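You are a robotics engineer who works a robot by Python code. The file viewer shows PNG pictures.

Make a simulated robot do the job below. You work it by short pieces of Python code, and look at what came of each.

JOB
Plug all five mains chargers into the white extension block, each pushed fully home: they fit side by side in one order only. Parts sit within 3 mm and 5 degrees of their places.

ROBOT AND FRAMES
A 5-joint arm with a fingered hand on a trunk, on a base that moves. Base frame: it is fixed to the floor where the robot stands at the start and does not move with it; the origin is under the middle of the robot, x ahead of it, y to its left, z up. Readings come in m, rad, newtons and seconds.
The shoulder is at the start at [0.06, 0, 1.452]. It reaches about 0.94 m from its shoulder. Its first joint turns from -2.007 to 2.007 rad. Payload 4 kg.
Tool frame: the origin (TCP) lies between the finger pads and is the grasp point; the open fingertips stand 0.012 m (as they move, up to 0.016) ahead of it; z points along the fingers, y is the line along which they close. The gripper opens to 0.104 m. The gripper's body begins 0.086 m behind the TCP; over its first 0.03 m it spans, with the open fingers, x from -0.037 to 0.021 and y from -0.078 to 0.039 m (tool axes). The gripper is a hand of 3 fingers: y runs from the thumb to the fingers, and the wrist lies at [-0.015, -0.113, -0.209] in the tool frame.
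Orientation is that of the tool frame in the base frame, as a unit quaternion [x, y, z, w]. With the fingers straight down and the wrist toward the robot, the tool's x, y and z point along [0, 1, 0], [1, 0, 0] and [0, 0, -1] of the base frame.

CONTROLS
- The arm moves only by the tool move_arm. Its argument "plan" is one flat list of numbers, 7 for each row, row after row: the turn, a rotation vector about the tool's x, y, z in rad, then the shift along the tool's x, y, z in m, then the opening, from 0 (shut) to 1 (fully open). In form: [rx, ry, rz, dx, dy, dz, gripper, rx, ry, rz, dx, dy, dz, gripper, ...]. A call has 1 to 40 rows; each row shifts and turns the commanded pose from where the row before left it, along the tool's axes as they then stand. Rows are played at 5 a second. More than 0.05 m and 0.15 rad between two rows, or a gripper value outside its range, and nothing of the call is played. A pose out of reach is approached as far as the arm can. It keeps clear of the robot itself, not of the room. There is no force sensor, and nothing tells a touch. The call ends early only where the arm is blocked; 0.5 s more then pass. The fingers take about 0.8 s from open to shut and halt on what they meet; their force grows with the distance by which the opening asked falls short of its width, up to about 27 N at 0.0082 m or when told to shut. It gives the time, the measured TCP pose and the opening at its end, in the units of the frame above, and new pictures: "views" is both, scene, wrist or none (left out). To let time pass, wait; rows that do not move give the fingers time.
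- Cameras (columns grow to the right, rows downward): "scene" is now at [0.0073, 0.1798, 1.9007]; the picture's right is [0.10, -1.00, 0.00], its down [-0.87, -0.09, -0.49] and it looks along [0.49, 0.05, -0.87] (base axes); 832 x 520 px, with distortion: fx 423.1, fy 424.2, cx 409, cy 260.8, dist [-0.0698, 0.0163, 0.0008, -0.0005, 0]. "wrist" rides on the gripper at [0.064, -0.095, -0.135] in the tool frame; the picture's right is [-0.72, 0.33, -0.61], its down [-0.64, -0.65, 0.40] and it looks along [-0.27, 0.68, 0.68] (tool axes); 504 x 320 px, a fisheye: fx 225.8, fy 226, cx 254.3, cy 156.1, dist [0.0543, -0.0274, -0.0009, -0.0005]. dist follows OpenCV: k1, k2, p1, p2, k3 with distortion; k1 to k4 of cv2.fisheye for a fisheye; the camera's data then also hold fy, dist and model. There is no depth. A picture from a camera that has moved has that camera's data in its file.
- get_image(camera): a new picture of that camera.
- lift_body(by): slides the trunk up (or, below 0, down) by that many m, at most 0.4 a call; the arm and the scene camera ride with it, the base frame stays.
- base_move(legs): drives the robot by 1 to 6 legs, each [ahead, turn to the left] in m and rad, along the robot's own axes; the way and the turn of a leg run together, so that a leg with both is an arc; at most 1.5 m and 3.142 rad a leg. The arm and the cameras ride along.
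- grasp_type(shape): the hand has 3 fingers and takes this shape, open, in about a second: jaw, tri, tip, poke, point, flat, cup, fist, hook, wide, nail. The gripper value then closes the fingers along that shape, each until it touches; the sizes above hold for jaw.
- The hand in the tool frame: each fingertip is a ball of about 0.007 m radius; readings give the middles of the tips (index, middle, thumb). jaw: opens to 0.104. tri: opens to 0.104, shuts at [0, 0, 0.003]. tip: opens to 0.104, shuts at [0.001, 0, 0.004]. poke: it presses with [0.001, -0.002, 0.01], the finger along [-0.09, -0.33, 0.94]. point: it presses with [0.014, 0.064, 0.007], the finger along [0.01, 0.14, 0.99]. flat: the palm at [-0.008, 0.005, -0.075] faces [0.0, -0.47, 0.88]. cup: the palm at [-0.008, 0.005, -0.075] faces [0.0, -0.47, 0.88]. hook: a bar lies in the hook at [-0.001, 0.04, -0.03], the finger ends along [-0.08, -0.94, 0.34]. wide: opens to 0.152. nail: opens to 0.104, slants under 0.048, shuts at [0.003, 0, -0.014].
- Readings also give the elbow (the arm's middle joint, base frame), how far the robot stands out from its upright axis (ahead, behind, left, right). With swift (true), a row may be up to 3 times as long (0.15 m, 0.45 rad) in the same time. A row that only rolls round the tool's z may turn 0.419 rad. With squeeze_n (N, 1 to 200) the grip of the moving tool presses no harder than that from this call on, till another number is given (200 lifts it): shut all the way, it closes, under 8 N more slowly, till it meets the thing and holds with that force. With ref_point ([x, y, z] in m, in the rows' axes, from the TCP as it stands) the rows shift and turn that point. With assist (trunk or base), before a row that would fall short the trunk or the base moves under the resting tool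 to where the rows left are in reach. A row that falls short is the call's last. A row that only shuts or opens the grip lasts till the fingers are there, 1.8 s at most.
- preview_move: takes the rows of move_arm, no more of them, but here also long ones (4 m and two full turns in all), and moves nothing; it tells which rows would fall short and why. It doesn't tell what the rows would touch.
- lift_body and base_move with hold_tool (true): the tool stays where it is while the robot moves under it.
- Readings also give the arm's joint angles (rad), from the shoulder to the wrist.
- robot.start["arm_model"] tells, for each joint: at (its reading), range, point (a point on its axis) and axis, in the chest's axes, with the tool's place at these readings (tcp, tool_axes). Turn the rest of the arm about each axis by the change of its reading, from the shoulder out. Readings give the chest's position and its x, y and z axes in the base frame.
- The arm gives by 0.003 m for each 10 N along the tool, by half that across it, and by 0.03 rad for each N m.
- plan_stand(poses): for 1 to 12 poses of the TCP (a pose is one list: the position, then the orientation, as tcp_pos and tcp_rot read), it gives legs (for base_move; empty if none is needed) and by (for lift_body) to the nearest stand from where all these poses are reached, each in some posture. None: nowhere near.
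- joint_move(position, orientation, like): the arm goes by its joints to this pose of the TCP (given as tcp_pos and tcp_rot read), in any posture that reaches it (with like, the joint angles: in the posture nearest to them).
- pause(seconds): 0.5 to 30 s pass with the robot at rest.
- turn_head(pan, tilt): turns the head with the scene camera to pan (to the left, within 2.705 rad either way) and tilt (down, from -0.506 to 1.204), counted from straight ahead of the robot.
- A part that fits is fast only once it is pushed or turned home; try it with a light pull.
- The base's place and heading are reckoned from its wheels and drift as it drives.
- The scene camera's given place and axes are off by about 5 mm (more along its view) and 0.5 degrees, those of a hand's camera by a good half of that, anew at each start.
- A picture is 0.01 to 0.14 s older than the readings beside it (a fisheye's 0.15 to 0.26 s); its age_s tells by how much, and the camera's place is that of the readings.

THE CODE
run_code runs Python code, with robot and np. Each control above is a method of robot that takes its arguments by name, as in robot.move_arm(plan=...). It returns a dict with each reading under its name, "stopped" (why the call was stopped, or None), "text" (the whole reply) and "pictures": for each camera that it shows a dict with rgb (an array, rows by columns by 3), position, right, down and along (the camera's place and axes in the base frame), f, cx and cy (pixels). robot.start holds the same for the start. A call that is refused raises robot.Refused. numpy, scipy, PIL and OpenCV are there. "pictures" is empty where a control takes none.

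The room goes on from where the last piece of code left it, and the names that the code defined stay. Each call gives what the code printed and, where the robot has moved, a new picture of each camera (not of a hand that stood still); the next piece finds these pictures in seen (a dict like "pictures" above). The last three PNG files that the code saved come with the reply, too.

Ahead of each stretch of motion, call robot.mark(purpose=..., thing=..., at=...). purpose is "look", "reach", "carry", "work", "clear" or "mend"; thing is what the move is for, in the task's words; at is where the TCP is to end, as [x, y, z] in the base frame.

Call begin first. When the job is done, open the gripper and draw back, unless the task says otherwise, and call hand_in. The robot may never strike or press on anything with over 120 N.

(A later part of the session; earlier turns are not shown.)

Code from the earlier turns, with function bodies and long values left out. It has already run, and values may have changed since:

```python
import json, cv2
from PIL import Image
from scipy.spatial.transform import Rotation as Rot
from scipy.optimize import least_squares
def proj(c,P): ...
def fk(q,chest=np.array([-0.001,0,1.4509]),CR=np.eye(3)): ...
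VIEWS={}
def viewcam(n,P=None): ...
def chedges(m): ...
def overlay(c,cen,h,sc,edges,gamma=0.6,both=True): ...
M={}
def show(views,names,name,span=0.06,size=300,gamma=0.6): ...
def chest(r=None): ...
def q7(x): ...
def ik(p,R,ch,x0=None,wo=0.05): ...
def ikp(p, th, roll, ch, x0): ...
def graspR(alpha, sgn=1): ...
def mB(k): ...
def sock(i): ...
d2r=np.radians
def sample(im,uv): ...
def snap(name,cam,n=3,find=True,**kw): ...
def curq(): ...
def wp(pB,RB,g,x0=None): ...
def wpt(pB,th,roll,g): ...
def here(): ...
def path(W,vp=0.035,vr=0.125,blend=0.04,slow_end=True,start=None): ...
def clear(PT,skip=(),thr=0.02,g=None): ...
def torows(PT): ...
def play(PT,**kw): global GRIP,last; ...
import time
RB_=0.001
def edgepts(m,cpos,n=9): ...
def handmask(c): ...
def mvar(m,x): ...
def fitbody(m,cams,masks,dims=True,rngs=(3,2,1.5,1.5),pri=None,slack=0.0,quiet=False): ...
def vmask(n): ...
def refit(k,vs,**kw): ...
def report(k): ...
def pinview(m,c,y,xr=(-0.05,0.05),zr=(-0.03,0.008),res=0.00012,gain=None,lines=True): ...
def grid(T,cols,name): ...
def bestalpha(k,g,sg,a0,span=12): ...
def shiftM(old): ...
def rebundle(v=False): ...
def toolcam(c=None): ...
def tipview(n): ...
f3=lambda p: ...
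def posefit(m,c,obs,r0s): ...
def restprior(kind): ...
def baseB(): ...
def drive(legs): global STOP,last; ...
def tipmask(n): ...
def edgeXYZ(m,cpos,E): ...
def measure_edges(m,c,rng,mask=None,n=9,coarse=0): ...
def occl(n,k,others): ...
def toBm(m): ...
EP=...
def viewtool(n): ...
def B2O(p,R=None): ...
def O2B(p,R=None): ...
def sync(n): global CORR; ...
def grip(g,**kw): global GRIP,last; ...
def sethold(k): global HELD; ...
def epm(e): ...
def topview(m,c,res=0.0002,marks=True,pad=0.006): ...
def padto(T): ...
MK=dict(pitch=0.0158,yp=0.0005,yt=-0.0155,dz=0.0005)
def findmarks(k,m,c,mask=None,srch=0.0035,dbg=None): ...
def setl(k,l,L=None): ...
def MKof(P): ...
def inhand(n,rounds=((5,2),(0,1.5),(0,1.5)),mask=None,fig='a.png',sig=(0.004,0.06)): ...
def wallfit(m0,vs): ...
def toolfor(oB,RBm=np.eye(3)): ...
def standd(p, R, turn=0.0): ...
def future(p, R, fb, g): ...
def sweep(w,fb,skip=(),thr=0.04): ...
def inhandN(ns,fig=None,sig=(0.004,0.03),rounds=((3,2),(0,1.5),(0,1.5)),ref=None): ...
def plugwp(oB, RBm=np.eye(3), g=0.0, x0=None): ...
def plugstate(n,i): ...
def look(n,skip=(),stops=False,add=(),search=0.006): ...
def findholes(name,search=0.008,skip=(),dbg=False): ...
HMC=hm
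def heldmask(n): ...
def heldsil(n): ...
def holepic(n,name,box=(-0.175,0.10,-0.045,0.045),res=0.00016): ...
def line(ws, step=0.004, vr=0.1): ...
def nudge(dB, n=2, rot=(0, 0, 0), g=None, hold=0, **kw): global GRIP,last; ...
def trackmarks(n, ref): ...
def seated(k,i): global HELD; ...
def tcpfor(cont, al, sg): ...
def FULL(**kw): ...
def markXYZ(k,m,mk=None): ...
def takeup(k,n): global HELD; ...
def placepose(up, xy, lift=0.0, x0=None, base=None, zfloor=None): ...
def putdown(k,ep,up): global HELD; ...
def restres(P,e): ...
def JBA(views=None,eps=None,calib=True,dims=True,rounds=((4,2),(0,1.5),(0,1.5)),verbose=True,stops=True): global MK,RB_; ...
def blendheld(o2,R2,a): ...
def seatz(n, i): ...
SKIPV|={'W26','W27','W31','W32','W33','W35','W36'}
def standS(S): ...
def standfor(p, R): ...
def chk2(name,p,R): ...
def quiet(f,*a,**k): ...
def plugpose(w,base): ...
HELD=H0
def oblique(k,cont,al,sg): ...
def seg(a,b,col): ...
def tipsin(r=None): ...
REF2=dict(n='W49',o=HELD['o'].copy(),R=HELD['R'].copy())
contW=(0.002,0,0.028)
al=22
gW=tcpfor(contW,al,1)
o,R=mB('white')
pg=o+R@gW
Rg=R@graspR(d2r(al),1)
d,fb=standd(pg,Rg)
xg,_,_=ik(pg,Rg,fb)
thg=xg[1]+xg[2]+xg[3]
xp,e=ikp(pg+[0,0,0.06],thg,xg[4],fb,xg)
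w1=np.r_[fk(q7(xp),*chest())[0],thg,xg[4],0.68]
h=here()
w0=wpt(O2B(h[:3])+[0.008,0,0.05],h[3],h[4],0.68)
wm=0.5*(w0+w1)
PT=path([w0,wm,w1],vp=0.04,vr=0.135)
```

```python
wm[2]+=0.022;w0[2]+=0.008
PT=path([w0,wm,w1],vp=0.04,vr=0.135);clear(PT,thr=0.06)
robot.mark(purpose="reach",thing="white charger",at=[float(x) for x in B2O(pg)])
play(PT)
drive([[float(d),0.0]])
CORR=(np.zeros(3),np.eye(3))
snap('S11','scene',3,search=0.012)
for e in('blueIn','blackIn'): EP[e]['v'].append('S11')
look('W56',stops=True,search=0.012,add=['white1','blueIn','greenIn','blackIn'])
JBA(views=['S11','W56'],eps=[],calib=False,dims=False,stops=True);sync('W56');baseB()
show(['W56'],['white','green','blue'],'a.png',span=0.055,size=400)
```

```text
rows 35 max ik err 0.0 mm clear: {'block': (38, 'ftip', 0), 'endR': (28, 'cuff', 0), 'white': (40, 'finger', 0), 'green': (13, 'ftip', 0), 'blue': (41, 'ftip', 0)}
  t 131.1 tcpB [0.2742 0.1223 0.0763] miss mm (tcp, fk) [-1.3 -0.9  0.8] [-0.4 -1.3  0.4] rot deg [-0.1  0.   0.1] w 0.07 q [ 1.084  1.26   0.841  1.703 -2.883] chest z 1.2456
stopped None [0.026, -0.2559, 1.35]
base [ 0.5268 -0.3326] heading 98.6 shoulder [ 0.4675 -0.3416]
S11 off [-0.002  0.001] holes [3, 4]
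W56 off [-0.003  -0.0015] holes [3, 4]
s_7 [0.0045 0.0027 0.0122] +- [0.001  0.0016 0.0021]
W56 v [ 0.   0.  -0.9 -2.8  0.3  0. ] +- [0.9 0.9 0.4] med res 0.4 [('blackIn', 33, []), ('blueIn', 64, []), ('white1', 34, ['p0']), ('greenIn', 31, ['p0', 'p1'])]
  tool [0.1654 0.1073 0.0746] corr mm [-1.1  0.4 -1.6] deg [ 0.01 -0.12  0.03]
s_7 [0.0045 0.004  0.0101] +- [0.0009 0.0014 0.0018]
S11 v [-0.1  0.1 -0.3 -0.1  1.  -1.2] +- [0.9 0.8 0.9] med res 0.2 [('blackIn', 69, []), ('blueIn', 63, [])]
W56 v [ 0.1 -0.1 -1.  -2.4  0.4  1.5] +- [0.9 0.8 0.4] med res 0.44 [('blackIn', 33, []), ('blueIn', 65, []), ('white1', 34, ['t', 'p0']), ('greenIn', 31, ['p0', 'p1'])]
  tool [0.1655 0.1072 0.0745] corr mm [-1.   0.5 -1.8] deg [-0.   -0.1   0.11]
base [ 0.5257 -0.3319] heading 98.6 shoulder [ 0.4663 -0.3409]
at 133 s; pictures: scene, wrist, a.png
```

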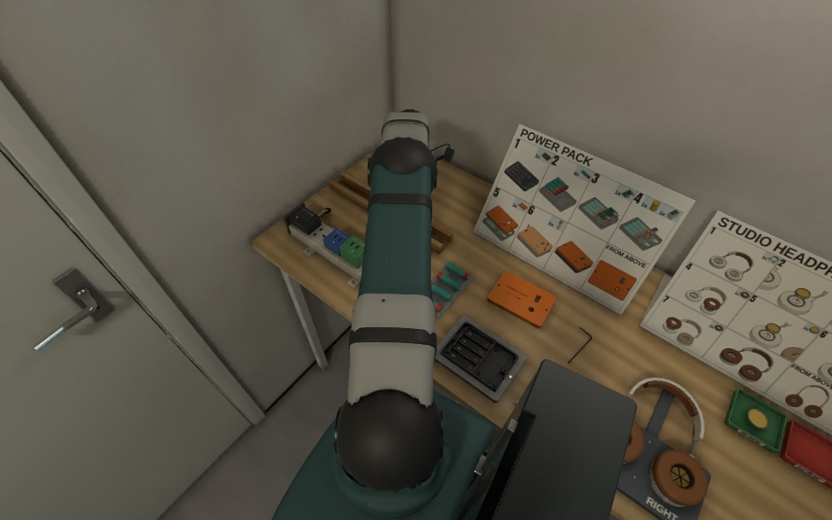

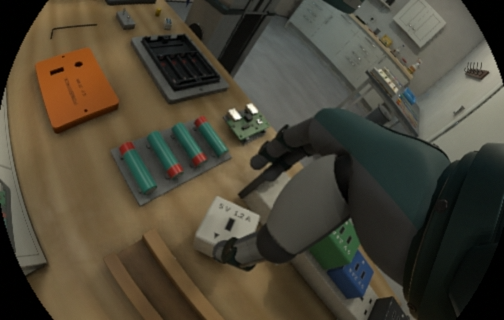

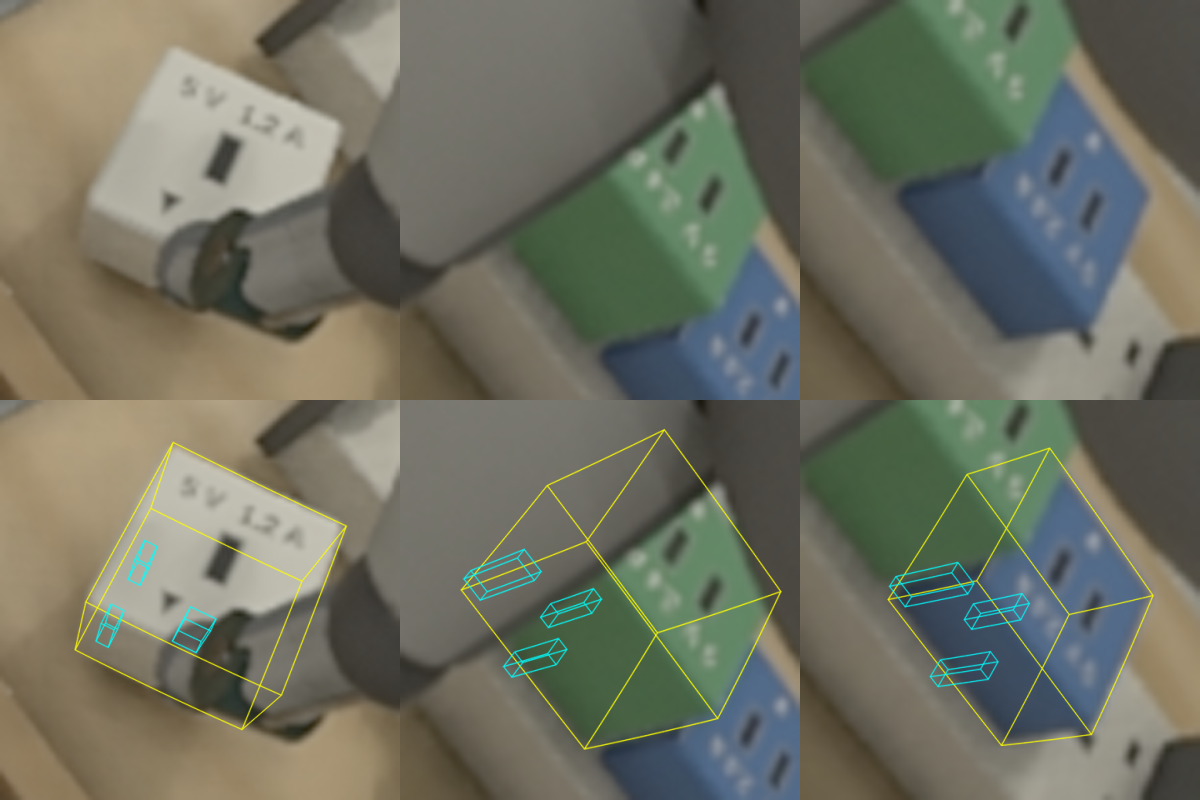

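```python
SKIPV=list(SKIPV)
FULL();sync('W56')
al=bestalpha('white',tcpfor(contW,22,1),1,22,span=5);gW=tcpfor(contW,al,1);o,R=mB('white');pg=o+R@gW;Rg=R@graspR(d2r(al),1)
wg=wp(pg,Rg,0.68,x0=curq())
PT=path([wg],vp=0.018);clear(PT,thr=0.03)
print(robot.preview_move(plan=torows(PT))['text'])
```

```text
s_7 [0.0045 0.004  0.0103] +- [0.0013 0.0017 0.0024]
geo [0.066  0.0111 0.0222] +- [0.0001 0.     0.    ]
wrist [-0.0011 -0.0026 -0.0009 -0.0027  0.0033 -0.    ] +- [0.0003 0.0003 0.0004 0.0006 0.0006 0.0005]
mk [ 0.0159  0.0009 -0.0149  0.001 ] +- [0.     0.     0.0001 0.0001]
wd [0.0492 0.0014] +- [0.0001 0.0002]
d_black l,r,h [22.3 45.4 32.4] +- [0.1  0.13 0.15]
d_blue l,r,h [28.3 27.2 28.7] +- [0.12 0.12 0.16]
d_green l,r,h [34.8 21.7 45. ] +- [0.17 0.14 0.13]
d_red l,r,h [40.2 39.4 30.1] +- [0.11 0.1  0.15]
d_white l,r,h [16.1 33.7 41. ] +- [1.7  1.7  0.16]
W54 v [-1.  -0.6  0.3 -0.7 -2.3  0.9] +- [0.3 0.3 0.3] med res 0.24 [('red0', 63, []), ('blackIn', 78, []), ('blueIn', 50, ['t', 'p0'])]
W55 v [ 0.3 -0.4 -0.2 -0.8 -0.5  1.3] +- [0.3 0.3 0.3] med res 0.26 [('red0', 63, []), ('blackIn', 77, []), ('blueIn', 59, ['t', 'p0', 'p1']), ('greenIn', 36, ['t', 'p0', 'p1'])]
S11 v [-0.1  0.  -0.3 -0.2  1.  -1.3] +- [0.9 0.9 0.9] med res 0.2 [('blackIn', 69, []), ('blueIn', 63, [])]
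W56 v [ 0.1 -0.  -1.2 -1.6  0.2  1.5] +- [0.9 0.9 0.5] med res 0.27 [('blackIn', 33, []), ('blueIn', 66, []), ('white1', 34, ['p0']), ('greenIn', 31, ['p0', 'p1'])]
red  o [-0.0012  0.2988 -0.0146] l,r 40.2 39.4 Y az -171.7 tilt X 31.2 Y -0.4 zmin body -35.6 pins [-36.6 -36.5 -30.3]
white  o [ 0.1571  0.1059 -0.0155] l,r 16.1 33.7 Y az -155.0 tilt X 13.0 Y -0.0 zmin body -19.1 pins [-35.7 -35.7 -36. ]
  tool [0.1655 0.1071 0.0745] corr mm [-1.2  0.5 -2. ] deg [-0.01 -0.05  0.11]
  alpha 22.1 err 0.00 deg
  wp [0.163 0.107 0.016] q [ 1.08  1.4   0.73  1.67 -2.88] err 0.0 mm rot(tool) deg [ 0.  0. -0.]
  rows 5 max ik err 0.0 mm clear: {'block': (28, 'ftip', 4), 'endR': (11, 'finger', 4), 'rail1': (17, 'ttip', 4), 'white': (10, 'ttip', 3)}
every row is in reach
fingertips at the last pose, as now bent (base frame): [[0.525, -0.085, 0.901], [0.524, -0.067, 0.898], [0.611, -0.073, 0.901]]
at 133 s; pictures: scene, wrist
```

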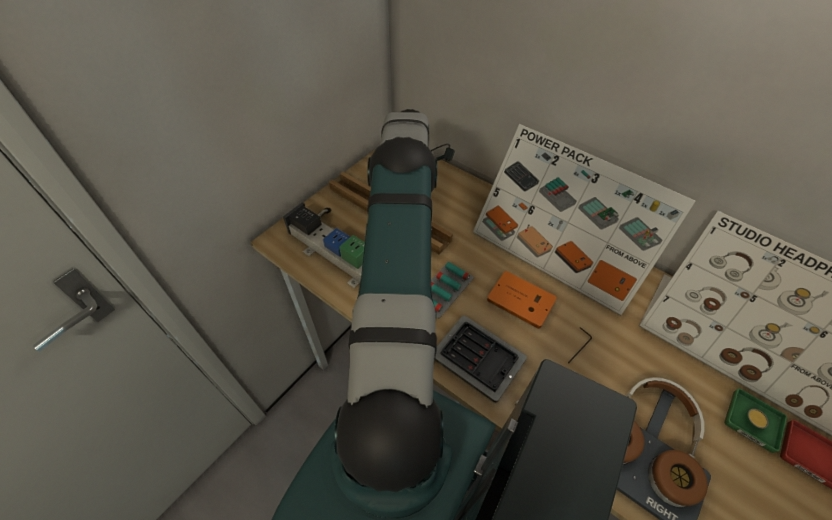

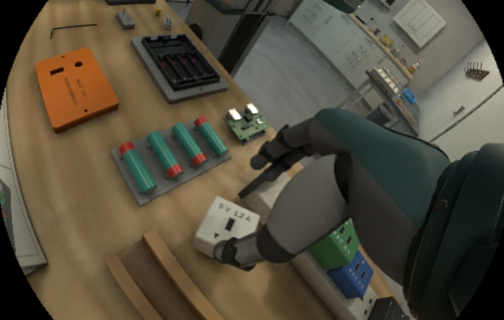

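```python
play(PT)
look('W57',add=['white1','blueIn','greenIn','blackIn'])
FULL();sync('W57')
pt,Rt=viewtool('W57');o,R=mB('white');print('tcp in charger',R.T@(pt-o),'want',gW,'rot',np.degrees(Rot.from_matrix((R@graspR(d2r(al),1)).T@Rt).as_rotvec()))
dbg=[];findmarks('white',M['white'],viewcam('W57'),vmask('W57'),dbg=dbg);print(dbg)
show(['W57'],['white'],'a.png',span=0.055,size=500,gamma=0.7)
```

```text
t 134.0 tcpB [0.1607 0.1077 0.0165] miss mm (tcp, fk) [1.1 1.6 0.5] [-0.8  0.6 -0.1] rot deg [-0.3  0.1 -0.1] w 0.07 q [ 1.079  1.405  0.726  1.676 -2.883] chest z 1.245
W57 off [0.001 0.004] holes [3, 4]
W57 v [-1.6 -1.3  2.4 -0.5  1.  -0.7] +- [0.3 0.1 0.4] med res 0.37 [('blackIn', 8, []), ('blueIn', 29, []), ('white1', 24, ['t', 'p0']), ('greenIn', 13, [])]
  tool [0.1638 0.106  0.0196] corr mm [0.3 0.1 1.8] deg [ 0.09  0.06 -0.05]
s_7 [0.0038 0.0034 0.0103] +- [0.0012 0.0015 0.0021]
geo [0.066  0.0111 0.0222] +- [0.0001 0.     0.    ]
wrist [-0.0011 -0.0026 -0.001  -0.0028  0.0033  0.    ] +- [0.0003 0.0003 0.0004 0.0006 0.0006 0.0005]
mk [ 0.016   0.0009 -0.0149  0.001 ] +- [0.     0.     0.0001 0.0001]
wd [0.0492 0.0013] +- [0.0001 0.0002]
d_black l,r,h [22.3 45.4 32.4] +- [0.1  0.13 0.15]
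d_blue l,r,h [28.3 27.2 28.6] +- [0.12 0.11 0.15]
d_green l,r,h [34.8 21.7 45. ] +- [0.17 0.14 0.13]
d_red l,r,h [40.2 39.4 30.1] +- [0.11 0.1  0.15]
d_white l,r,h [16.1 33.4 41. ] +- [0.13 0.19 0.16]
W55 v [ 0.3 -0.4 -0.2 -0.9 -0.4  1.2] +- [0.3 0.3 0.3] med res 0.25 [('red0', 63, []), ('blackIn', 77, []), ('blueIn', 59, ['t', 'p0', 'p1']), ('greenIn', 36, ['t', 'p0', 'p1'])]
S11 v [-0.   0.1 -0.2  0.1  0.6 -1.2] +- [0.9 0.8 0.9] med res 0.19 [('blackIn', 69, []), ('blueIn', 62, [])]
W56 v [ 0.8  0.7 -1.3 -1.5 -0.2  1.9] +- [0.7 0.6 0.5] med res 0.26 [('blackIn', 33, []), ('blueIn', 65, []), ('white1', 34, ['p0']), ('greenIn', 31, ['p0', 'p1'])]
W57 v [-0.8 -0.8  2.   0.4  1.1 -0.3] +- [0.7 0.6 0.5] med res 0.28 [('blackIn', 8, []), ('blueIn', 29, []), ('white1', 24, ['t', 'p0']), ('greenIn', 13, [])]
red  o [-0.0012  0.2988 -0.0146] l,r 40.2 39.4 Y az -171.7 tilt X 31.2 Y -0.4 zmin body -35.6 pins [-36.6 -36.5 -30.3]
white  o [ 0.1569  0.1059 -0.0157] l,r 16.1 33.4 Y az -155.3 tilt X 13.1 Y -0.0 zmin body -19.3 pins [-35.9 -35.9 -36.2]
  tool [0.1637 0.106  0.0193] corr mm [-0.5  0.6  1.5] deg [ 0.06  0.11 -0.03]
tcp in charger [0.0018 0.0028 0.0355] want [0.0016 0.001  0.0319] rot [-0.0708  0.0438 -0.1758]
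[('t', [0.0, 0.0], 0.9), ('p0', [-0.1, -0.07], 1.0)]
at 134 s; pictures: scene, wrist, a.png
```

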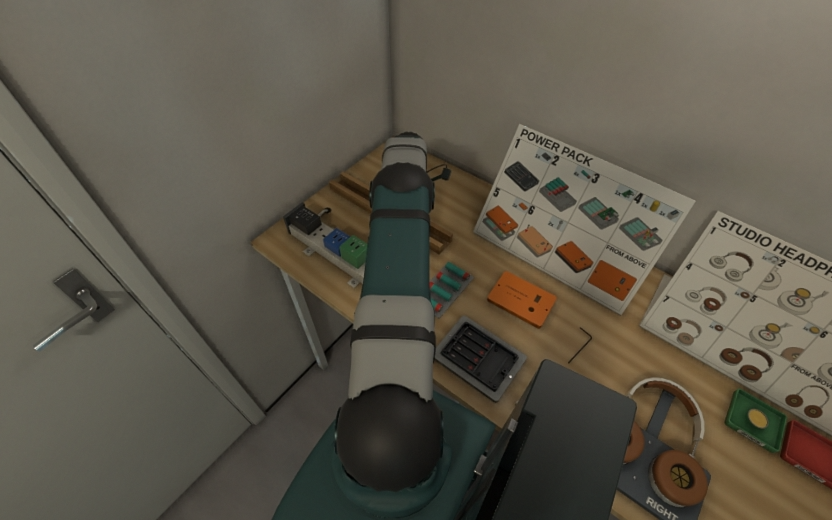

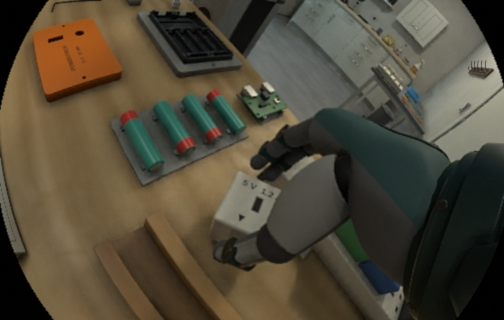

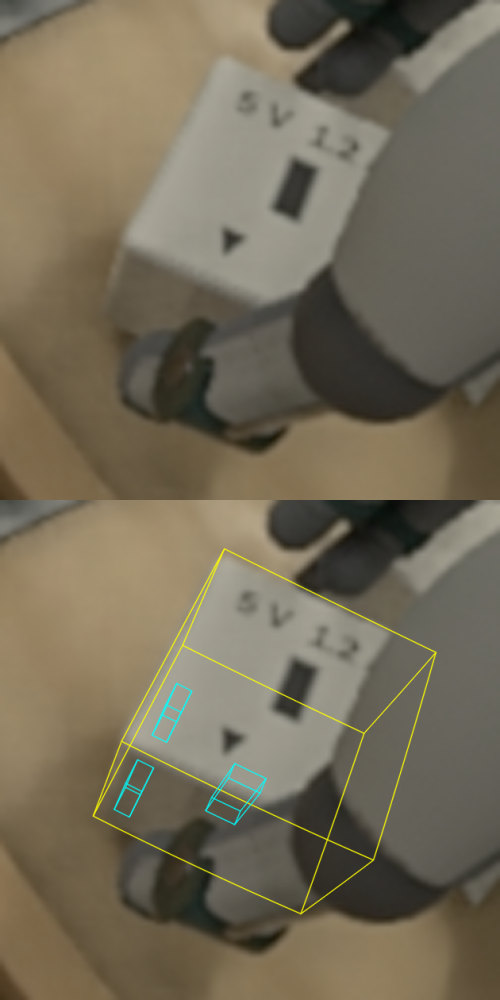

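```python
REF=takeup('white','W57')
time.sleep(0.35);snap('W58','wrist',4,find=False);VIEWS['W58']['mask']=heldsil('W58')
trackmarks('W58',REF);tipsin();T58=(HELD['o'].copy(),HELD['R'].copy())
inhandN(['W58'],'b.png',sig=(0.002,0.02));tipsin()
p,R=toolfor(sock(2));d,fb=standd(p,R)
```

```text
grip 0.0441 [[0.0059, 0.0289, 0.0045], [-0.0116, 0.0288, 0.004], [0.0008, -0.0306, 0.0034]] None
  slip in grip mm [1.03 0.86 2.62] deg [-0.08 -1.65 -0.71] rms 0.17
  tips in plug mm [[-6.9, 30.7, 31.2], [9.3, 30.9, 24.6], [-0.9, -28.7, 29.9]]
   W58 63 {'t': [242.87, 214.59], 'p0': [259.52, 202.02]}
  change mm [-1.04  0.19  0.14] deg [ 0.29  1.42 -0.31]
  tips in plug mm [[-6.8, 30.6, 30.8], [9.6, 30.9, 24.6], [-0.4, -28.8, 30.0]]
  drive 0.294 -> base [ 0.2365 -0.3763] q [ 1.23  0.78  2.33 -0.71  0.6 ] err 0.0 mm 0.00 deg
at 136 s; pictures: scene, wrist, b.png
```

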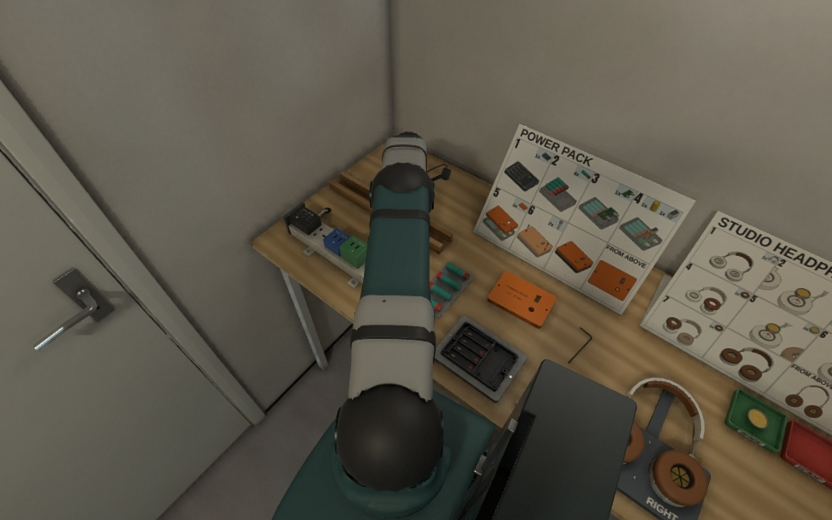

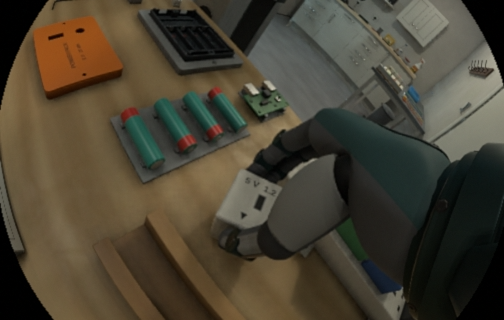

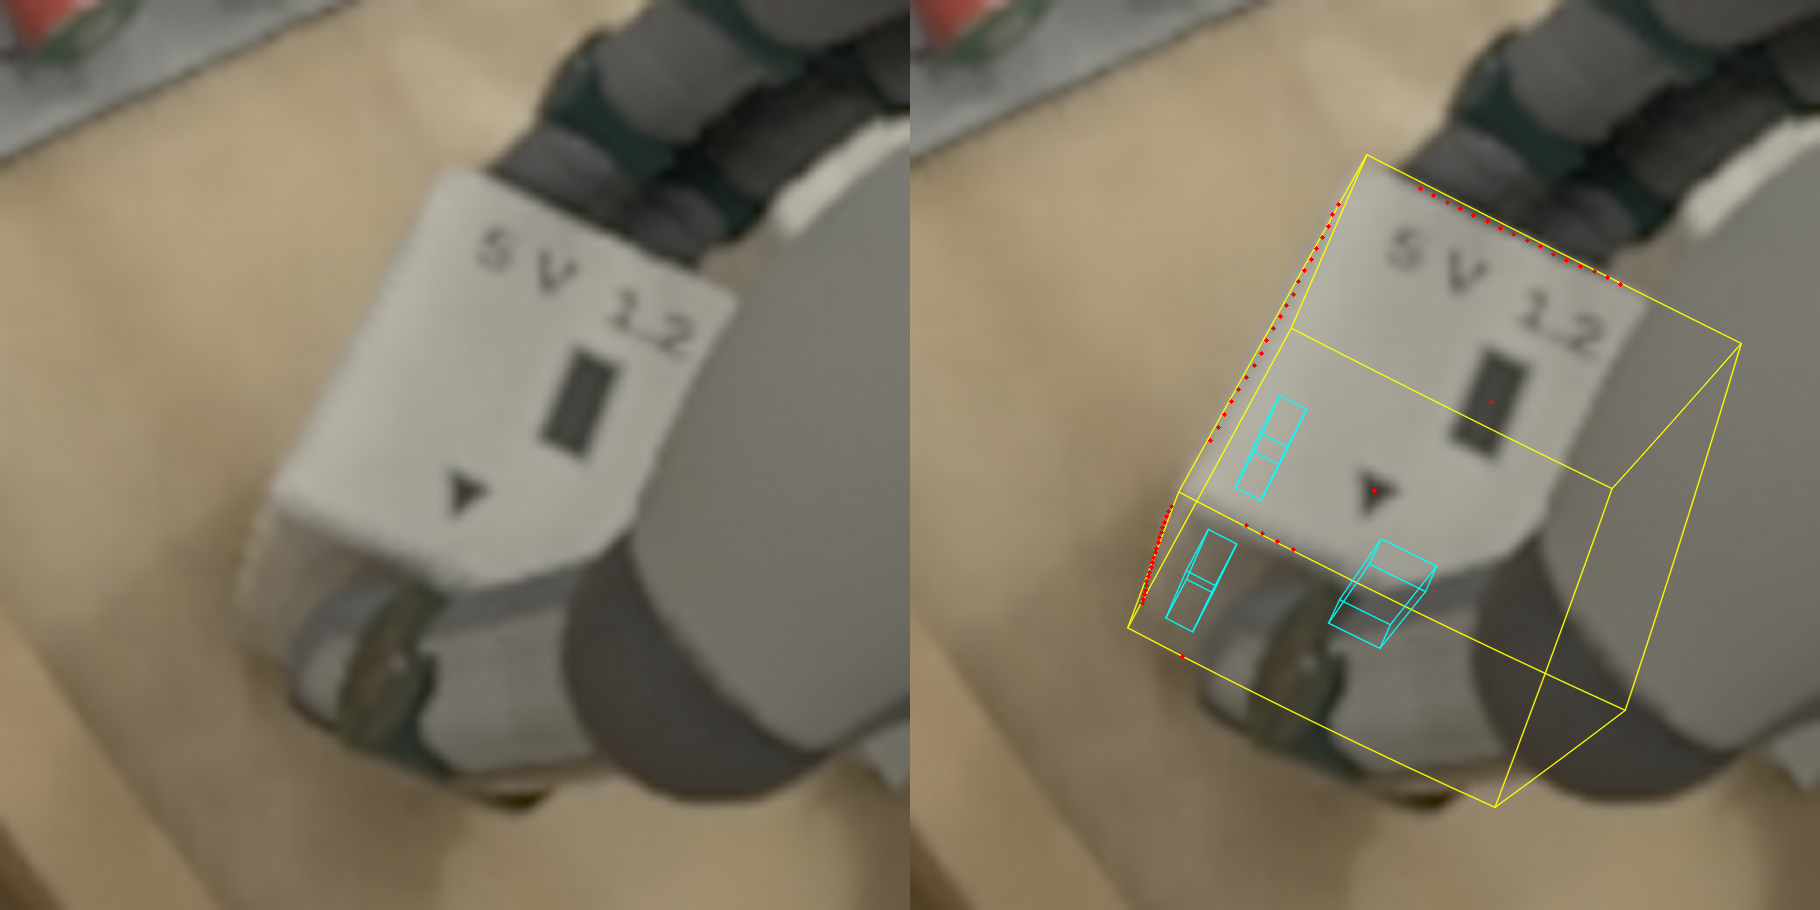

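```python
w1=future(p+[0,0,0.092],R,fb,0)
h=here();w0=wpt(O2B(h[:3])+[0.0,0,0.085],h[3],h[4],0)
wm=0.5*(w0+w1);wm[2]+=0.01
PT=path([w0,wm,w1],vp=0.035,vr=0.135,blend=0.05);clear(PT,thr=0.05);sweep(w1,fb,thr=0.06)
for s_ in PT[::2]: print(O2B(s_['p']).round(3), s_['x'].round(2), 'tool z',O2B(s_['p'],s_['R'])[1][:,2].round(2))
print(robot.preview_move(plan=torows(PT))['text'])
```

```text
future q [ 1.23  0.46  2.42 -0.48  0.6 ] now at [0.2252 0.0461 0.1262]
  rows 33 max ik err 0.0 mm clear: {'table': (18, 'pin', 0), 'block': (41, 'body', 0), 'endR': (25, 'finger', 0), 'rail1': (27, 'body', 0), 'batt': (46, 'body', 0)}
  rows 30 max ik err 0.0 mm clear: {'endR': (38, 'pin', 6), 'black': (43, 'pin', 29), 'green': (24, 'pin', 20), 'blue': (40, 'pin', 26)}
[0.163 0.107 0.037] [ 1.08  1.36  0.76  1.68 -2.88] tool z [ 0.14  0.07 -0.99]
[0.164 0.106 0.103] [ 1.08  1.2   0.89  1.7  -2.83] tool z [ 0.16  0.09 -0.98]
[0.169 0.101 0.108] [ 1.07  1.09  1.07  1.53 -2.57] tool z [ 0.24  0.22 -0.95]
[0.173 0.097 0.111] [ 1.06  1.01  1.2   1.37 -2.32] tool z [ 0.32  0.3  -0.9 ]
[0.178 0.093 0.114] [ 1.06  0.94  1.32  1.23 -2.08] tool z [ 0.41  0.33 -0.85]
[0.182 0.088 0.117] [ 1.06  0.87  1.42  1.09 -1.83] tool z [ 0.48  0.33 -0.81]
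[0.186 0.084 0.12 ] [ 1.07  0.81  1.51  0.96 -1.59] tool z [ 0.54  0.29 -0.79]
[0.19  0.08  0.123] [ 1.08  0.76  1.6   0.83 -1.36] tool z [ 0.57  0.22 -0.79]
[0.195 0.076 0.125] [ 1.09  0.7   1.69  0.7  -1.12] tool z [ 0.57  0.14 -0.81]
[0.199 0.072 0.126] [ 1.11  0.65  1.79  0.57 -0.89] tool z [ 0.53  0.05 -0.84]
[0.203 0.068 0.126] [ 1.13  0.6   1.88  0.43 -0.66] tool z [ 0.46 -0.02 -0.89]
[0.207 0.064 0.126] [ 1.15  0.55  1.98  0.29 -0.43] tool z [ 0.35 -0.08 -0.93]
[0.211 0.06  0.126] [ 1.17  0.51  2.08  0.14 -0.2 ] tool z [ 0.22 -0.12 -0.97]
[0.215 0.056 0.126] [ 1.19  0.48  2.18 -0.02  0.02] tool z [ 0.06 -0.13 -0.99]
[0.219 0.052 0.126] [ 1.21  0.46  2.28 -0.2   0.26] tool z [-0.12 -0.1  -0.99]
[0.223 0.048 0.126] [ 1.22  0.46  2.38 -0.38  0.49] tool z [-0.3  -0.04 -0.95]
[0.225 0.046 0.126] [ 1.23  0.46  2.42 -0.48  0.6 ] tool z [-0.38 -0.01 -0.92]
every row is in reach
fingertips at the last pose, as now bent (base frame): [[0.518, -0.115, 1.009], [0.513, -0.13, 1.003], [0.46, -0.1, 1.008]]
at 136 s; pictures: scene, wrist
```

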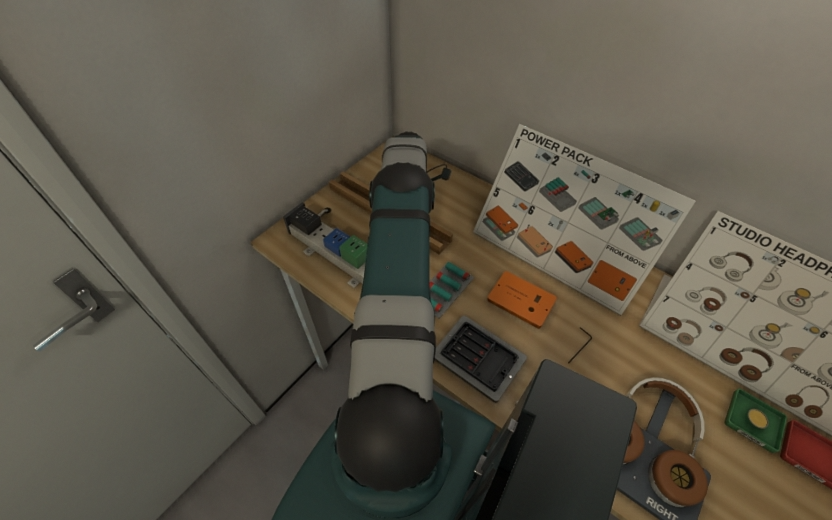

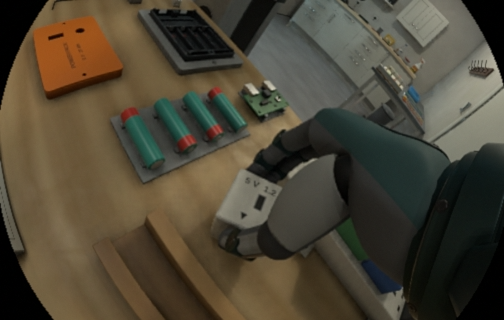

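```python
robot.mark(purpose="carry",thing="white charger",at=[float(x) for x in B2O(p)])
play(PT)
time.sleep(0.35);snap('W59','wrist',4,find=False);VIEWS['W59']['mask']=heldsil('W59')
REF1=dict(n='W58',o=HELD['o'].copy(),R=HELD['R'].copy())
trackmarks('W59',REF1);tipsin()
inhandN(['W59'],'b.png',sig=(0.002,0.02));tipsin()
p,R=toolfor(sock(2));d,fb=standd(p,R);sweep(here(),fb,thr=0.05)
```

```text
t 142.6 tcpB [0.2232 0.0462 0.1259] miss mm (tcp, fk) [ 0.9  1.8 -0.3] [-1.1  0.5 -0.7] rot deg [-0.1 -0.1 -0.4] w 0.0391 q [ 1.23   0.466  2.423 -0.489  0.595] chest z 1.245
  slip in grip mm [ 0.39  3.24 -3.01] deg [ 1.84  0.25 -0.54] rms 0.36
  tips in plug mm [[-5.8, 26.5, 33.2], [9.0, 27.5, 26.8], [-0.2, -31.3, 34.1]]
   W59 58 {'t': [244.09, 214.14], 'p0': [260.04, 201.29]}
  change mm [-1.56 -2.28  2.06] deg [-1.07  1.89  2.72]
  tips in plug mm [[-3.9, 28.4, 31.5], [11.1, 28.8, 25.7], [-1.1, -29.6, 31.5]]
  drive 0.328 -> base [ 0.2029 -0.3815] q [ 1.3   0.76  2.36 -0.69  0.56] err 0.0 mm 0.00 deg
  rows 30 max ik err 0.0 mm clear: {'endR': (36, 'pin', 5), 'black': (35, 'pin', 29), 'green': (22, 'pin', 18), 'blue': (38, 'pin', 23)}
at 143 s; pictures: scene, wrist, b.png
```

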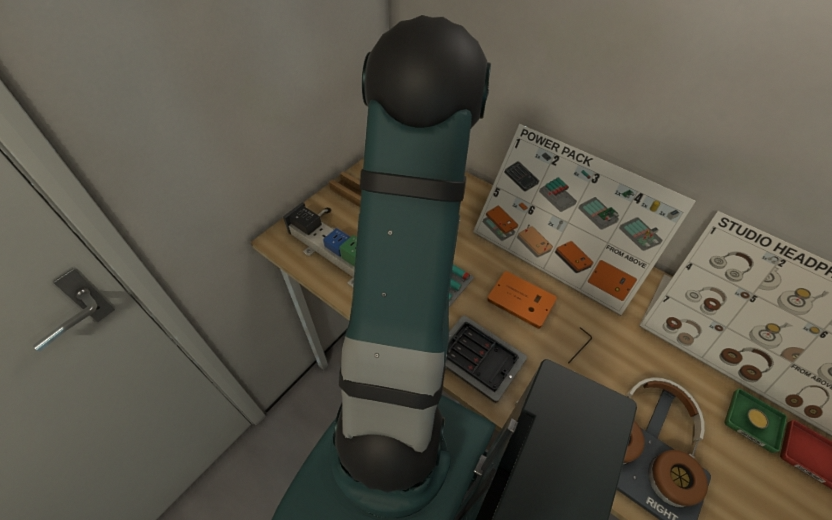

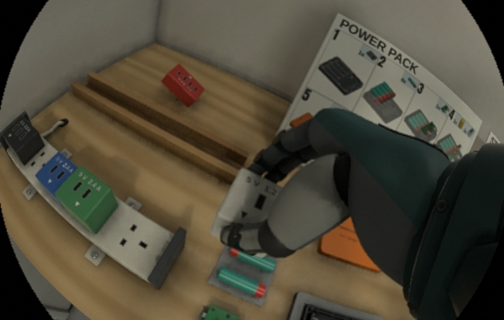

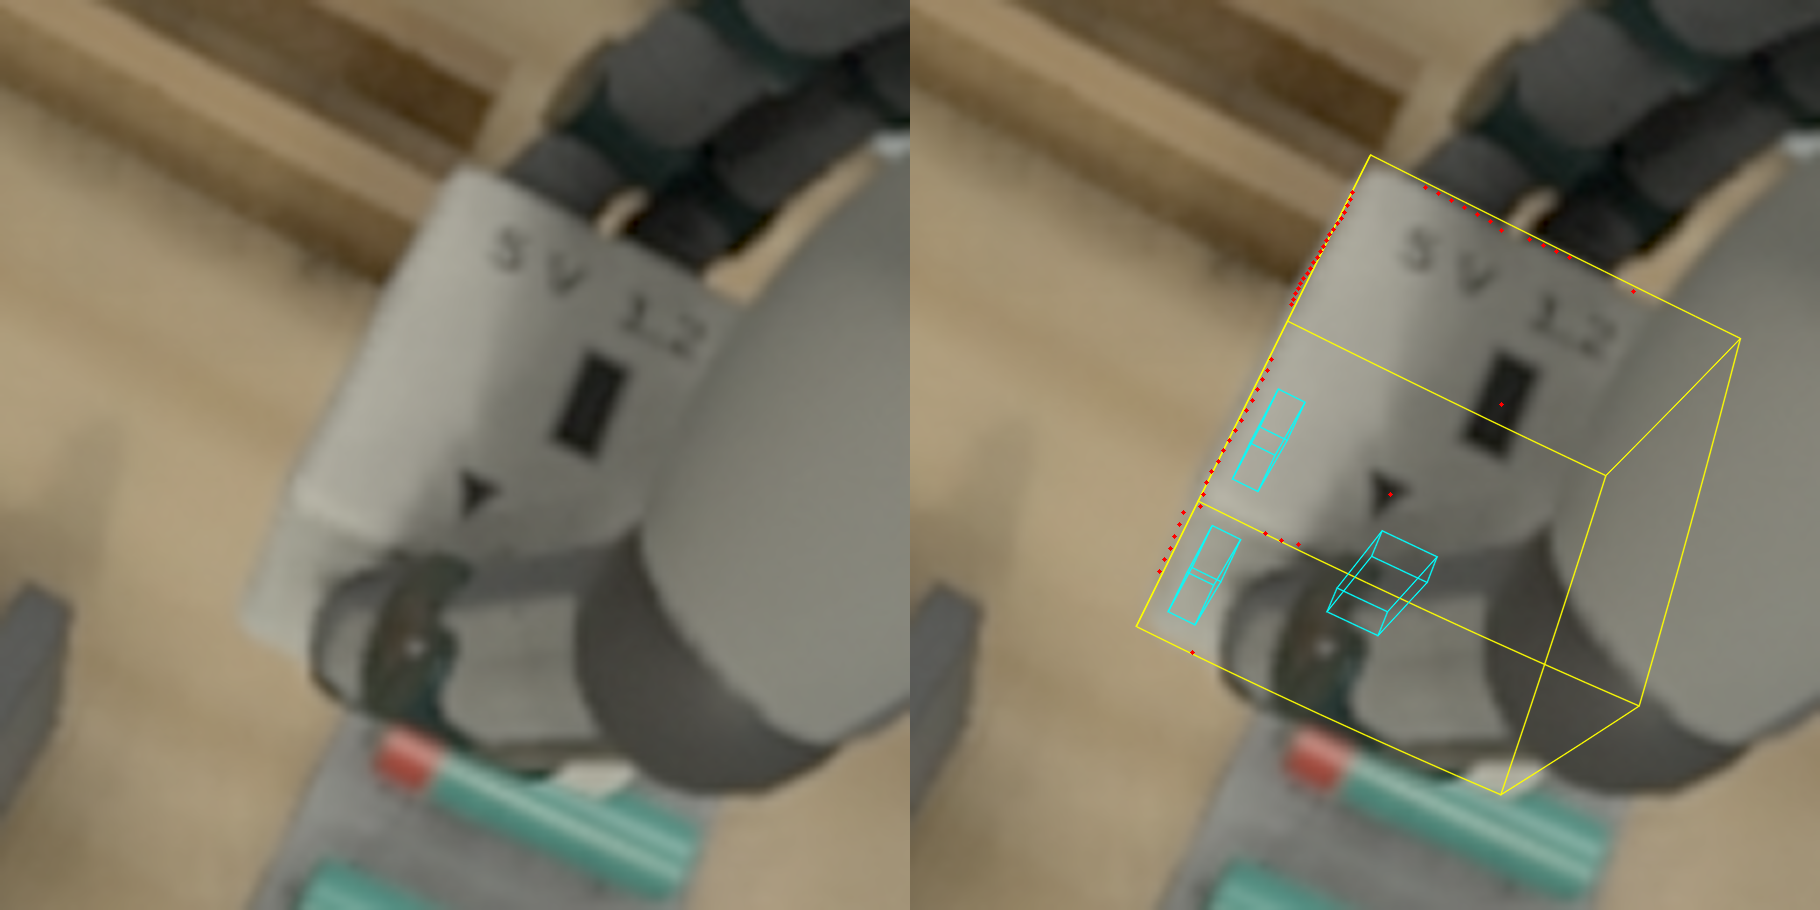

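```python
T=[]
for n in('W57','W58','W59'):
    a=VIEWS[n]['c']['rgb'][160:270,200:300].astype(np.float32)/255
    T.append(cv2.resize(np.clip(a*1.5,0,1)**0.8,None,fx=7,fy=7,interpolation=cv2.INTER_CUBIC))
Image.fromarray((np.clip(np.hstack(T),0,1)*255).astype(np.uint8)).save('a.png')
```

```text
at 143 s; pictures: none, as the robot has not moved
```

```python
T=[]
for n in('W57','W58','W59'):
    a=VIEWS[n]['c']['rgb'][160:270,200:300].astype(np.float32)/255
    T.append(cv2.resize(np.clip(a*1.5,0,1)**0.8,None,fx=6,fy=6,interpolation=cv2.INTER_CUBIC))
Image.fromarray((np.clip(np.hstack(T),0,1)*255).astype(np.uint8)).save('c.png')
```

```text
at 143 s; pictures: c.png
```

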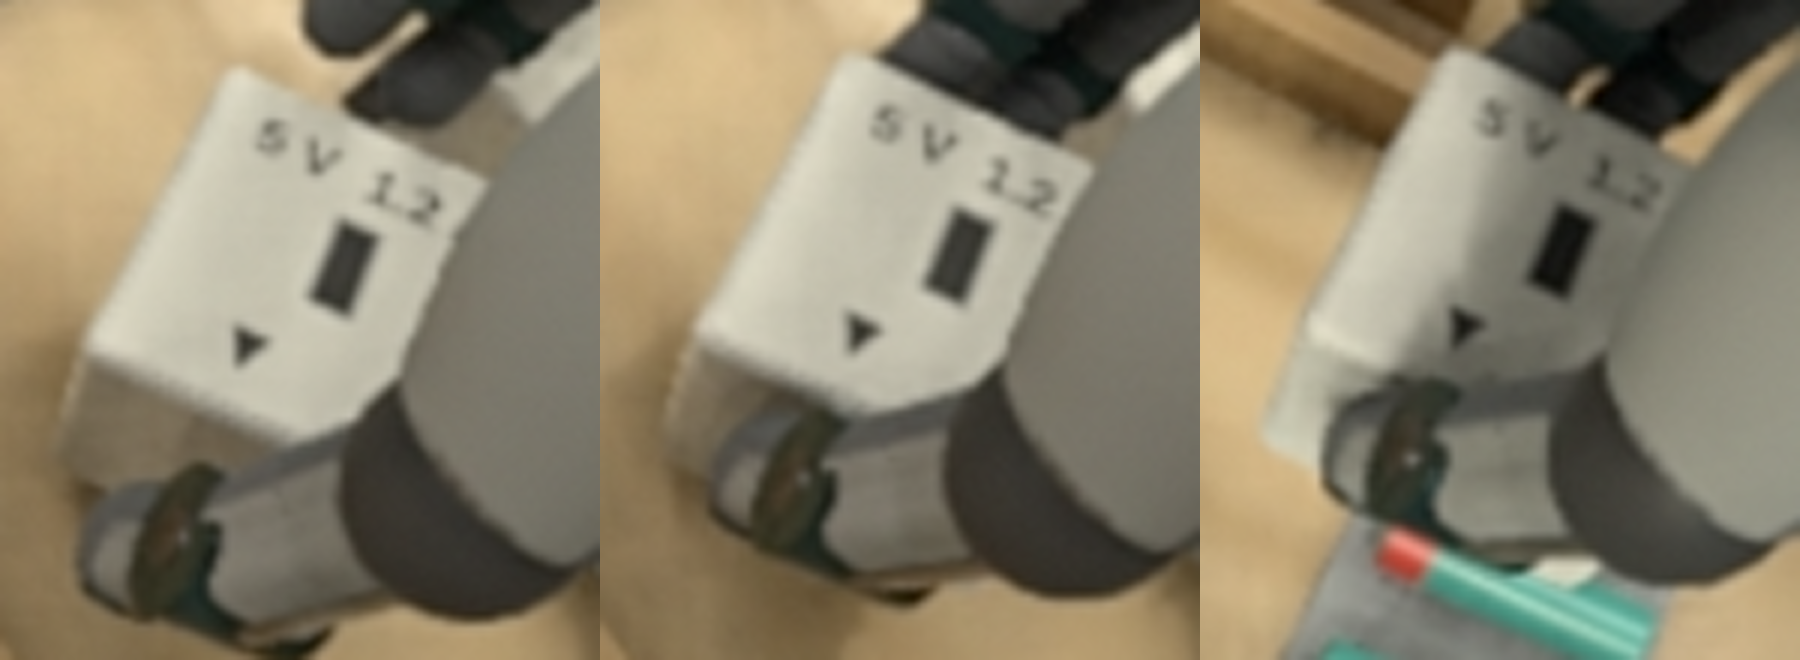

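```python
from scipy.ndimage import map_coordinates as mc
def normimg(n,k):
    g=VIEWS[n]['c']['rgb'].astype(np.float32).mean(2);g=cv2.resize(g,None,fx=4,fy=4,interpolation=cv2.INTER_CUBIC)
    ke=cv2.getStructuringElement(cv2.MORPH_ELLIPSE,(41,41));gs=cv2.GaussianBlur(g,(0,0),2)
    if k=='white': bg=cv2.GaussianBlur(cv2.morphologyEx(gs,cv2.MORPH_CLOSE,ke),(0,0),3)
    else: bg=cv2.GaussianBlur(cv2.medianBlur(np.clip(gs,0,255).astype(np.uint8),61).astype(np.float32),(0,0),4)
    return cv2.GaussianBlur(g/bg-1,(0,0),2.4)
def edgesfine(m,c,mask,rng=1.25,n=45,only=None):
    lo=np.array([-m['l'],-m['w']/2,0])+RB_;hi=np.array([m['r'],m['w']/2,m['h']])-RB_
    E0=edgepts(m,c['position'],1);E=[e[:5]+(t,)+e[6:] for e in E0 for t in np.linspace(0.05,0.95,n) if not e[6] and (only is None or e[:5] in only)]
    P,D=edgeXYZ(m,c['position'],E);uv=proj(c,P);T=proj(c,P+D*1e-3)-uv;T/=np.linalg.norm(T,axis=1)[:,None];N=np.c_[-T[:,1],T[:,0]]
    im=c['rgb'].astype(np.float32);ss=np.arange(-rng-1,rng+1.01,0.25)
    pr=np.mean([sample(im,uv[:,None]+ss[None,:,None]*N[:,None]+T[:,None]*t) for t in(-0.5,0.5)],0);gr=np.linalg.norm(pr[:,4:]-pr[:,:-4],axis=2);s2=ss[2:-2]
    ok=sample(mask.astype(np.float32),uv)<0.05;keep=[];tg=[];w=[]
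    for i in np.where(ok)[0]:
        j=(gr[i]*np.exp(-0.5*(s2/(rng*1.5))**2)).argmax()
        if j<1 or j>len(s2)-2 or gr[i,j]<5: continue
        k=slice(max(j-4,0),j+5);ww=np.clip(gr[i,k]-0.6*gr[i,j],0,None);keep.append(i);tg.append(uv[i]+(ww*s2[k]).sum()/ww.sum()*N[i]);w.append(min(1,gr[i,j]/14))
    return np.array([E[i] for i in keep],float),np.array(tg),N[keep],np.array(w)
def inhand2(ns,ref,masks=None,fig=None,sig=(0.004,0.05),wp_=1.0,we=1.0,mid=-0.0004):
    k=HELD['k'];m=dict(M[k]);m['o']=HELD['o'].copy();m['R']=HELD['R'].copy();m0=dict(m);c=toolcam(VIEWS[ns[0]]['c'])
    xs=np.arange(-m['l']+0.005,m['r']-0.005,0.0005);ys=np.arange(-0.0205,0.0212,0.0005);X,Y=np.meshgrid(xs,ys);P=np.stack([X.ravel(),Y.ravel(),np.full(X.size,m['h']+MK['dz'])],1)
    uv=proj(c,P@ref['R'].T+ref['o']);mk=cv2.dilate(HMC,np.ones((5,5))).astype(np.float32);ok=(sample(mk,uv)<0.01)&(sample(mk,proj(c,P@m['R'].T+m['o']))<0.01);P=P[ok];uv=uv[ok]
    f=lambda I,uv:mc(I,[(uv[:,1]+.5)*4-.5,(uv[:,0]+.5)*4-.5],order=1);a=f(normimg(ref['n'],k),uv);I=[normimg(n,k) for n in ns]
    tips=np.mean([VIEWS[n]['r']['fingertips'] for n in ns],0)
    for it in range(4):
        OB=[edgesfine(m,toolcam(VIEWS[n]['c']),(masks or {}).get(n,heldmask(n)),rng=2 if it==0 else 1.25) for n in ns]
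        def parts(x):
            d=mvar(m,np.r_[x,0,0,0]);pr=[];ed=[]
            for I_ in I:
                b=f(I_,proj(c,P@d['R'].T+d['o']));b=b*(a@a)/(a@b) if a@b>0 else b;pr.append((a-b)/a.std()/0.6*wp_/np.sqrt(len(ns)))
            for E,tg,N,w in OB: ed.append(((proj(c,edgeXYZ(d,c['position'],E)[0])-tg)*N).sum(1)*w/0.6*we/np.sqrt(len(ns)))
            ty=((tips-d['o'])@d['R'])[:,1]
            return np.concatenate(pr),np.concatenate(ed),np.r_[(0.25*(ty[0]+ty[1])+0.5*ty[2]-mid)/0.0006,(ty[0]-ty[1])/0.001,(m0['R'].T@(d['o']-m0['o']))/sig[0],Rot.from_matrix(m0['R'].T@d['R']).as_rotvec()/sig[1]]
        so=least_squares(lambda x:np.concatenate(parts(x)),np.zeros(6),x_scale=[.001]*3+[.02]*3,loss='soft_l1');pr,ed,_=parts(so.x);m=mvar(m,np.r_[so.x,0,0,0])
    sd=np.sqrt(np.diag(np.linalg.inv(so.jac.T@so.jac)))
    print('  vs ref: tips mm',(ref['R'].T@(m['o']+m['R']@[0,0,-0.018]-ref['o']-ref['R']@[0,0,-0.018])*1000).round(2),'deg',np.degrees(Rot.from_matrix(ref['R'].T@m['R']).as_rotvec()).round(2),'sd',(sd[:3]*1000).round(2),np.degrees(sd[3:]).round(2),'rms',pr.std().round(2),ed.std().round(2),len(ed))
    HELD['o'],HELD['R']=m['o'].copy(),m['R'].copy()
    if fig:
        c=toolcam(VIEWS[ns[-1]]['c']);cen=proj(c,m['o']+m['R']@[0,0,m['h']/2]);im=overlay(c,cen,65,7,chedges(m),0.6);u,v=int(round(cen[0])),int(round(cen[1]))
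        for t in OB[-1][1]: cv2.circle(im,(int((t[0]-u+65.5)*7),int((t[1]-v+65.5)*7)+910),2,(255,0,0),-1)
        Image.fromarray(np.hstack([im[:910],im[910:]])).save(fig)
H59=(HELD['o'].copy(),HELD['R'].copy())
def mymask(extra=()):
    mk=cv2.dilate(HMC,np.ones((3,3))).copy()
    for poly in extra: cv2.fillPoly(mk,[np.array(poly,np.int32)],0)
    return mk
MW={'W59':mymask([[(252,256),(266,254),(264,262),(252,262)]])}
for wp_,we in((1,0.01),(0.01,1),(1,1)):
    HELD['o'],HELD['R']=REF1['o'].copy(),REF1['R'].copy();print('W58',wp_,we);inhand2(['W58'],REF,wp_=wp_,we=we)
    HELD['o'],HELD['R']=H59[0].copy(),H59[1].copy();print('W59',wp_,we);inhand2(['W59'],REF,MW,'b.png',wp_=wp_,we=we);tipsin()
p,R=toolfor(sock(2));d,fb=standd(p,R)
```

```text
W58 1 0.01
  vs ref: tips mm [1.03 1.28 2.77] deg [ 0.37 -0.22 -0.71] sd [0.11 0.28 0.32] [0.16 0.15 0.1 ] rms 0.13 0.01 118
W59 1 0.01
  vs ref: tips mm [0.14 4.21 1.27] deg [ 1.27  1.01 -1.19] sd [0.09 0.31 0.38] [0.17 0.08 0.11] rms 0.25 0.01 105
  tips in plug mm [[-5.4, 27.6, 31.8], [9.5, 28.6, 25.7], [-0.1, -30.2, 32.0]]
W58 0.01 1
  vs ref: tips mm [1.19 1.86 3.6 ] deg [ 2.41 -0.28 -1.21] sd [0.28 0.83 1.37] [2.02 0.4  0.29] rms 0.01 0.49 124
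W59 0.01 1
  vs ref: tips mm [-0.75  1.61  4.95] deg [1.82 2.17 1.8 ] sd [0.11 0.33 0.92] [1.82 0.4  0.4 ] rms 0.01 0.71 112
  tips in plug mm [[-3.8, 30.7, 27.7], [11.2, 30.9, 22.0], [-1.6, -27.3, 28.5]]
W58 1 1
  vs ref: tips mm [0.57 1.45 2.6 ] deg [ 0.41  0.24 -0.71] sd [0.09 0.22 0.25] [0.15 0.13 0.06] rms 0.13 0.67 118
W59 1 1
  vs ref: tips mm [0.9  2.03 2.66] deg [ 0.16  0.1  -0.97] sd [0.09 0.19 0.25] [0.11 0.11 0.1 ] rms 0.26 0.93 113
  tips in plug mm [[-5.2, 28.8, 31.0], [9.5, 29.9, 24.7], [-0.2, -29.0, 30.0]]
  drive 0.298 -> base [ 0.2323 -0.3771] q [ 1.24  0.78  2.34 -0.71  0.59] err 0.0 mm 0.00 deg
at 143 s; pictures: b.png
```

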